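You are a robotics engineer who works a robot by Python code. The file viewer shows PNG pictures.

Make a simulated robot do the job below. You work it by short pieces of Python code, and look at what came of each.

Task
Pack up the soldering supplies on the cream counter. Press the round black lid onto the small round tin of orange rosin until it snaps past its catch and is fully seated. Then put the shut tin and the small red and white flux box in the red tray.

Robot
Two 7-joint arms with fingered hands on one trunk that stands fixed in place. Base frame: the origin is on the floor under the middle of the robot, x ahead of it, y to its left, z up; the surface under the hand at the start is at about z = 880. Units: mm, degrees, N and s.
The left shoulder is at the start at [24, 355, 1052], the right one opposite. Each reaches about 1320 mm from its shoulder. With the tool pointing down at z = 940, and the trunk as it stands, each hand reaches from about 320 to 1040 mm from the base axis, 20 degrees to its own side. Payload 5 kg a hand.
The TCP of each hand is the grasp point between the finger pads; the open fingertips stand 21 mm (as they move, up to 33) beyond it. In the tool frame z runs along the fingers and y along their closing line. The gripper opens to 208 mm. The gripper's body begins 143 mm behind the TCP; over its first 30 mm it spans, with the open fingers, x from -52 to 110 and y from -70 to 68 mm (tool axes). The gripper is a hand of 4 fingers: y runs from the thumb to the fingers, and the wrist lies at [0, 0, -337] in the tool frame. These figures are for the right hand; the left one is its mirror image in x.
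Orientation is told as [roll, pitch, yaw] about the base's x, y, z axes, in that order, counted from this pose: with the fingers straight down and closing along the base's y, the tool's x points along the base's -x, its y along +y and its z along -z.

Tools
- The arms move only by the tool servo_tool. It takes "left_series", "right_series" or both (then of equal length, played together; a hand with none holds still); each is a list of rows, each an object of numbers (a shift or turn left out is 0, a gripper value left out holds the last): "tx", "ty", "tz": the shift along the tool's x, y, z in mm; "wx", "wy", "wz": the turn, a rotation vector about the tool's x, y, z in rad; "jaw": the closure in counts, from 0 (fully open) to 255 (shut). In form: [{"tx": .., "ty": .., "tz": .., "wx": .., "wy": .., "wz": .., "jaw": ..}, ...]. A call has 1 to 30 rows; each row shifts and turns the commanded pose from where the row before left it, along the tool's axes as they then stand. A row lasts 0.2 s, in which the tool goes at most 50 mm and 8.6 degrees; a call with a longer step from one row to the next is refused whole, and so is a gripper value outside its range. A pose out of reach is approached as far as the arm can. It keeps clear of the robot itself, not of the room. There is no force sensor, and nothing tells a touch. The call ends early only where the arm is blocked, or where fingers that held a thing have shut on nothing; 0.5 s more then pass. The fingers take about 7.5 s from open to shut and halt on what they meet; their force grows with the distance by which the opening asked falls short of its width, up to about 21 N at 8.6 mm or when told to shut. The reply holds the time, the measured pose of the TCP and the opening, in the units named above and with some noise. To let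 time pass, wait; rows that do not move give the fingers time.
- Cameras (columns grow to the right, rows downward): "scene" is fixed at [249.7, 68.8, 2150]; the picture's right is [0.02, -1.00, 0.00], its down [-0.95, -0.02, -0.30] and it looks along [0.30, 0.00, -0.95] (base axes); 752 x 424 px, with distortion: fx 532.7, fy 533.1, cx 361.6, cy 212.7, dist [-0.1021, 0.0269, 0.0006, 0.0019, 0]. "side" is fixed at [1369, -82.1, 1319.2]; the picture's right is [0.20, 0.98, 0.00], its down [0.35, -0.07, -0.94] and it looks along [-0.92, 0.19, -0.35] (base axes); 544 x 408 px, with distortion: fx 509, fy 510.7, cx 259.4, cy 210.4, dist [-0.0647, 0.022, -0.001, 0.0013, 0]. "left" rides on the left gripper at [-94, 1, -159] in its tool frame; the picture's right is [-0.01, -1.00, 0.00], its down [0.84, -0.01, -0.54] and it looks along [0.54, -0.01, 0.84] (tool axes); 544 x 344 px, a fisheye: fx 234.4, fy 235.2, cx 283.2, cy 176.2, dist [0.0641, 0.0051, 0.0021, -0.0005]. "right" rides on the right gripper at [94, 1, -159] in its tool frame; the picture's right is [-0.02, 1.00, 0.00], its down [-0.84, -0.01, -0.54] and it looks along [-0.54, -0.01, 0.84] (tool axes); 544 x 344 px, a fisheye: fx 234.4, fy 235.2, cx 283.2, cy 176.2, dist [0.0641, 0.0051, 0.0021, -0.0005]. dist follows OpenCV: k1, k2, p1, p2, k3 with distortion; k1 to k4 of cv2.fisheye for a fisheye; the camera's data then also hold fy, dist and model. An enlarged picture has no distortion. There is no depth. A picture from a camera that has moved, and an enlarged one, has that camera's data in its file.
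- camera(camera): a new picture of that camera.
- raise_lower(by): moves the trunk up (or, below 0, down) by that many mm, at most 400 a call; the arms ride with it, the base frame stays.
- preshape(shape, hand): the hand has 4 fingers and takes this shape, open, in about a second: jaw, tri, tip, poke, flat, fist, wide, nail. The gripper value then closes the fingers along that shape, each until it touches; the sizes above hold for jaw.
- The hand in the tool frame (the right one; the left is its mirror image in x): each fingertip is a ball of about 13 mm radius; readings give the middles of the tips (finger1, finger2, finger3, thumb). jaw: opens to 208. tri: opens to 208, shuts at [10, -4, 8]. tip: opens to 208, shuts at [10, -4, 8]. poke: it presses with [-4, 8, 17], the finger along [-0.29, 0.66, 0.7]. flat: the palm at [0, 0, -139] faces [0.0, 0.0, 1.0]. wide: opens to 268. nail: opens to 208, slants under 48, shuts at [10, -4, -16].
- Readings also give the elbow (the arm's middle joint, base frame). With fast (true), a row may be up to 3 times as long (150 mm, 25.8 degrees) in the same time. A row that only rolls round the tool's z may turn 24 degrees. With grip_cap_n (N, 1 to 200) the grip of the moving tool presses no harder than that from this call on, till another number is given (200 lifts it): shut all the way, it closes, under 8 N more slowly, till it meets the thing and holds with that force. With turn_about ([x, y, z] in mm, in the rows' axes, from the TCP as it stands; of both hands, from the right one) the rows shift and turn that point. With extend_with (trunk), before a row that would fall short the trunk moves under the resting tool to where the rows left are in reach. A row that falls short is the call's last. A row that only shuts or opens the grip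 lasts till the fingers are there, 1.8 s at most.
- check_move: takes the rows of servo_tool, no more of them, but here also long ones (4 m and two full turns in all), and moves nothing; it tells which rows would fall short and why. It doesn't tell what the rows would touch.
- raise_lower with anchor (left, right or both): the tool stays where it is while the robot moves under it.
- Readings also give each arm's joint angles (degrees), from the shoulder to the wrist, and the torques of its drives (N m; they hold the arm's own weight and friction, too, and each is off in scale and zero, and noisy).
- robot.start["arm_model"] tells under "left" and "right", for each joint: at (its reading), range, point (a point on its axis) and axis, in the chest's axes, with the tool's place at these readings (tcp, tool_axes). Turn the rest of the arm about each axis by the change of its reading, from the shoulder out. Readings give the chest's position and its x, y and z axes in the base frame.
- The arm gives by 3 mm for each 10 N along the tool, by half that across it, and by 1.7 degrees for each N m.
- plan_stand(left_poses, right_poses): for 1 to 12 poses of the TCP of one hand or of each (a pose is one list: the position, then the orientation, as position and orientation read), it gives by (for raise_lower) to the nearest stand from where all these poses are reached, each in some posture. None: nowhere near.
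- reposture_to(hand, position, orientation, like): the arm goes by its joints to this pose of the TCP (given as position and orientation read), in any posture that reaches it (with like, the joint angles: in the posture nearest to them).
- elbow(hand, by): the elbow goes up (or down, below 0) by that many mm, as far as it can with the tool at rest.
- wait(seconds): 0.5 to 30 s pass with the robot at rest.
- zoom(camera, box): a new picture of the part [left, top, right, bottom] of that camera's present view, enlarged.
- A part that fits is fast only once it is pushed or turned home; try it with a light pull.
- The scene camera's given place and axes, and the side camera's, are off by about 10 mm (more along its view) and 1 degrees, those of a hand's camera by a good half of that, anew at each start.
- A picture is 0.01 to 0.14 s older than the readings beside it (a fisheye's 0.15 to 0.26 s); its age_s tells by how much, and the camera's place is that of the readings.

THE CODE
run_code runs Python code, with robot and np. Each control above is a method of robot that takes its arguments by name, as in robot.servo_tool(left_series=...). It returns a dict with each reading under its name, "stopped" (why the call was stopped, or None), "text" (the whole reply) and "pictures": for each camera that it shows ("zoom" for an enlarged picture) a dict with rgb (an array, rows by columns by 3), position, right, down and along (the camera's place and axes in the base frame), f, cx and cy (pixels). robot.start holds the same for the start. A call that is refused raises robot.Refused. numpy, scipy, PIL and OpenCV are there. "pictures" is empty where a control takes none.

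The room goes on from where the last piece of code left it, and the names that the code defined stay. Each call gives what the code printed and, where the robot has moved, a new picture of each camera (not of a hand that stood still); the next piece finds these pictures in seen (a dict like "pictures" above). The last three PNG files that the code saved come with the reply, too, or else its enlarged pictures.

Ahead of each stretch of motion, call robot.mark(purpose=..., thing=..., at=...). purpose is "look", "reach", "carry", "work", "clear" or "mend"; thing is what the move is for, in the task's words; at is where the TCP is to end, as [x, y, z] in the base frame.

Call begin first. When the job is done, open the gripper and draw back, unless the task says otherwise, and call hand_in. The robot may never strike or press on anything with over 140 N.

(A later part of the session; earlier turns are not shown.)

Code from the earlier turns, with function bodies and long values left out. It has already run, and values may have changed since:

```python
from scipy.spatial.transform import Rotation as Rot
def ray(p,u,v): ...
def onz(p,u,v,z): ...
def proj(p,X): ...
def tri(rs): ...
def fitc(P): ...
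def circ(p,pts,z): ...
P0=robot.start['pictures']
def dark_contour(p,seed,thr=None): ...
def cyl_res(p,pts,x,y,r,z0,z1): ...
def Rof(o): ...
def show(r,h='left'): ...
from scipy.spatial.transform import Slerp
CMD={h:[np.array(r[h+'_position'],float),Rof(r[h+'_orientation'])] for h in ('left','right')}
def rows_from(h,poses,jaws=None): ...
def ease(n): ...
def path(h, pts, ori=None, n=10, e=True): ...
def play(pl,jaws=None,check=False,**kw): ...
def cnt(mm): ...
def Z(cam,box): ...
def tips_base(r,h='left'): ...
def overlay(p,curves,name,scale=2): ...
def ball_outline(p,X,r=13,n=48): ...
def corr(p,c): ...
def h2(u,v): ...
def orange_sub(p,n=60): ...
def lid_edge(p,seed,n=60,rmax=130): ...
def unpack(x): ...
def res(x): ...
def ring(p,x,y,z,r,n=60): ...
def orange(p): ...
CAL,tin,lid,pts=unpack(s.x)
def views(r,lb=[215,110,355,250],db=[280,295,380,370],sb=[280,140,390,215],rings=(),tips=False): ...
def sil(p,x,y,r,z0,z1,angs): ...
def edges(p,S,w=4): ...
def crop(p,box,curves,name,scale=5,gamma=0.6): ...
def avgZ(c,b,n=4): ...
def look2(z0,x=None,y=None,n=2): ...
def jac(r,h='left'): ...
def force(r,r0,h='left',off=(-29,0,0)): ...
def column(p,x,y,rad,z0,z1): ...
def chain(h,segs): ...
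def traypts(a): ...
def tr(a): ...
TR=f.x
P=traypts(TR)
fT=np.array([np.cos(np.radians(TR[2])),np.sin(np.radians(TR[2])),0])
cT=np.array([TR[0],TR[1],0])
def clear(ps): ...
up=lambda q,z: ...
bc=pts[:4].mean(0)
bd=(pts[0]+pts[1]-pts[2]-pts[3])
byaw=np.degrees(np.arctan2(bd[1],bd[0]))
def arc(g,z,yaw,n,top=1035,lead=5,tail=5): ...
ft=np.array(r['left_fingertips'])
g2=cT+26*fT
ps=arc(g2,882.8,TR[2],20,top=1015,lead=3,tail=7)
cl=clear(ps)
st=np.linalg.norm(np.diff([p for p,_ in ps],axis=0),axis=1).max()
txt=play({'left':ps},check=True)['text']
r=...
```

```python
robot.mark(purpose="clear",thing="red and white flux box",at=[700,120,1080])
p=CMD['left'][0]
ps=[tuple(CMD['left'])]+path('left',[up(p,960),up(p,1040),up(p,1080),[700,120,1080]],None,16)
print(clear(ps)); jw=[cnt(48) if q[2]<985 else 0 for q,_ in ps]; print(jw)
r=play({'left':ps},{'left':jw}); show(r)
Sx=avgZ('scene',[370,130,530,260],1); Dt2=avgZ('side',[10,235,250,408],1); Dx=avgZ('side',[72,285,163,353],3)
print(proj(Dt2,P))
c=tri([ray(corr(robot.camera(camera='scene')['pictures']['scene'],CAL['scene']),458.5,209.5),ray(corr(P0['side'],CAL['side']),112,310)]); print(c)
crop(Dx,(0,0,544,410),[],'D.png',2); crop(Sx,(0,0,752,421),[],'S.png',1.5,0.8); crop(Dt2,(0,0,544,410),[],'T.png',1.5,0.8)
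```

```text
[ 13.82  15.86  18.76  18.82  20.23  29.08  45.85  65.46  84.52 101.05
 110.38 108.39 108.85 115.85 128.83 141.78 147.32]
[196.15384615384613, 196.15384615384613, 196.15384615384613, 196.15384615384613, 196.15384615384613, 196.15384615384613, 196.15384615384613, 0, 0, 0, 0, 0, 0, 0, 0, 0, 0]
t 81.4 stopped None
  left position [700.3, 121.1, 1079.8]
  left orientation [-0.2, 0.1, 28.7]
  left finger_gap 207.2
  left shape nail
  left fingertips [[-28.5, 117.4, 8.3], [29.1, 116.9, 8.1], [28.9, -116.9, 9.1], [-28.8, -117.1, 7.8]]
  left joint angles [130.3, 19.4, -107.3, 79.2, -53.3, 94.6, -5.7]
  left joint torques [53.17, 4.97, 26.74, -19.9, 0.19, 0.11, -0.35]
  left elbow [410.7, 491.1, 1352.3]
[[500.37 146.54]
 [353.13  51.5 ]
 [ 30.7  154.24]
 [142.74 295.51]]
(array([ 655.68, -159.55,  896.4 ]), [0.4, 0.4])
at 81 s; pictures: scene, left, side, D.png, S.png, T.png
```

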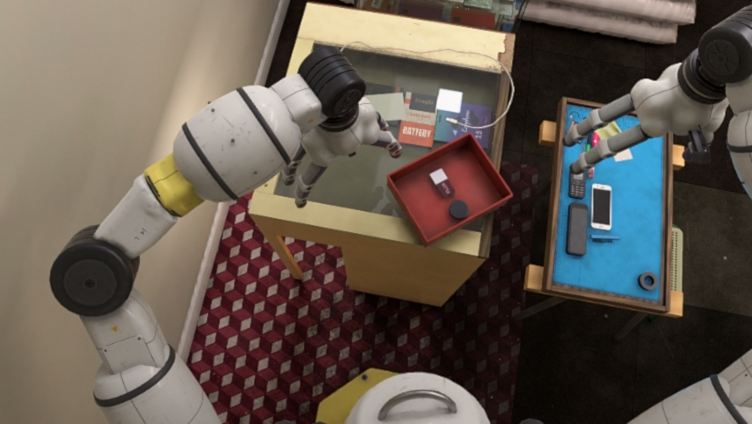

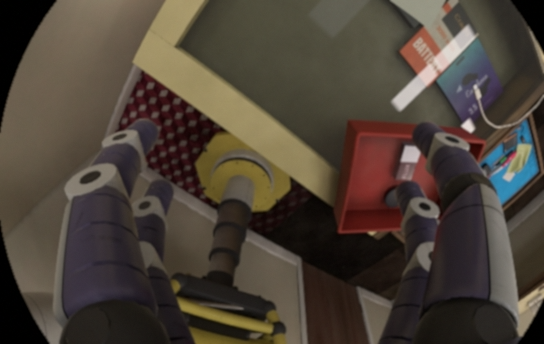

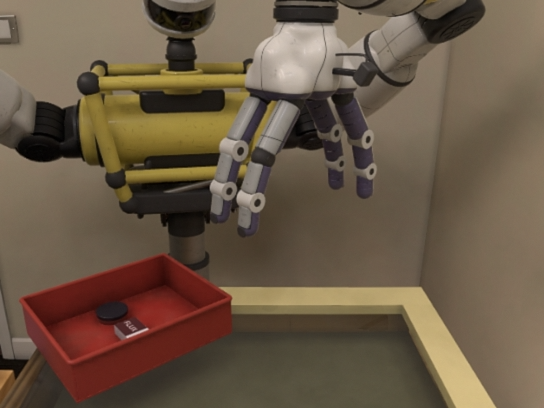

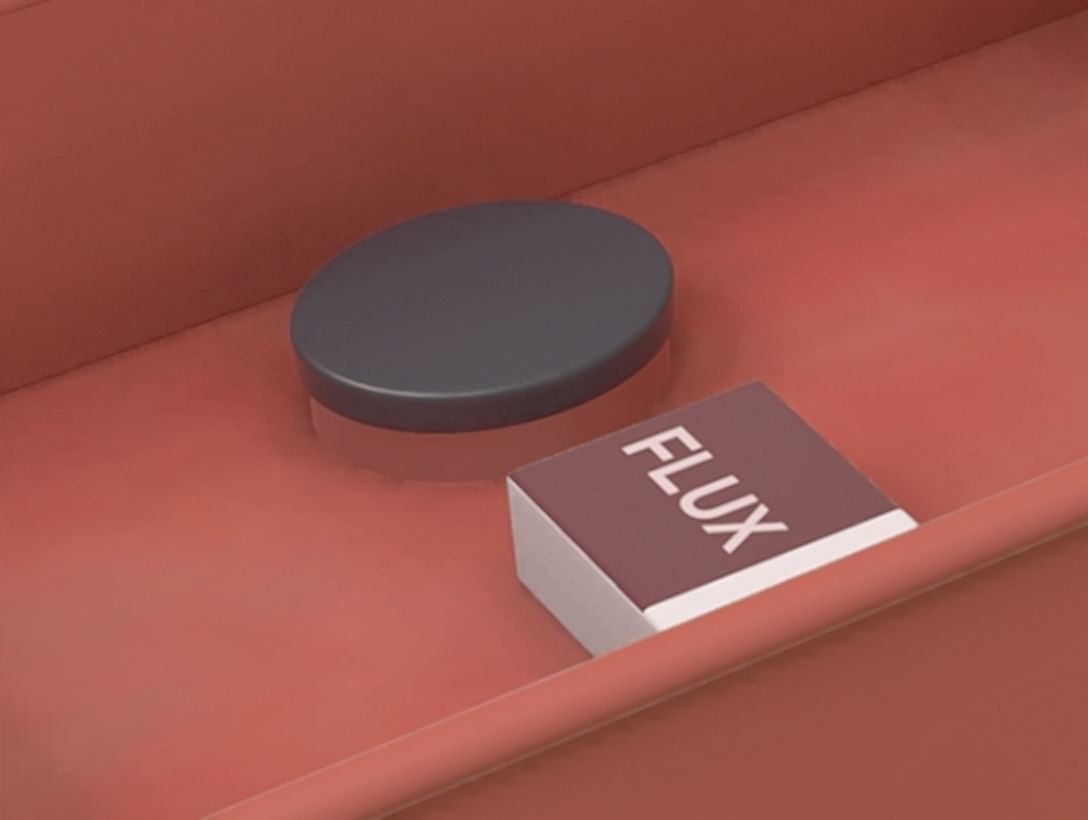

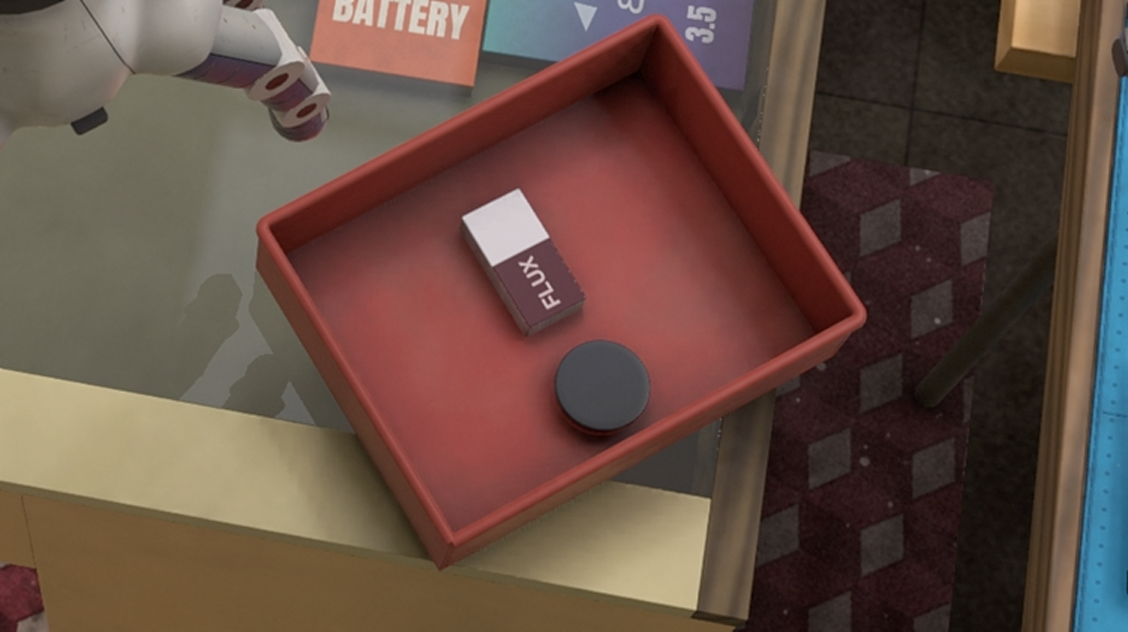

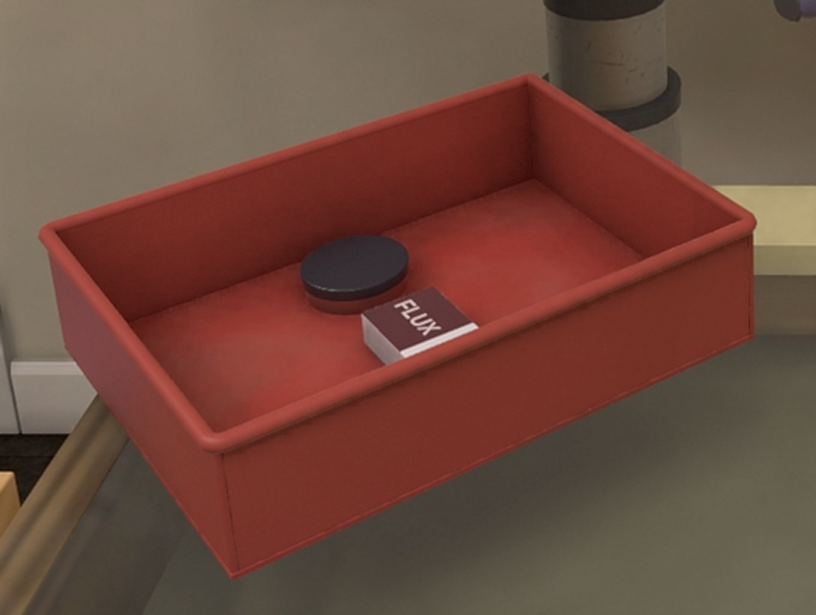

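Request:
hand_in()

```text
Handed in.
```

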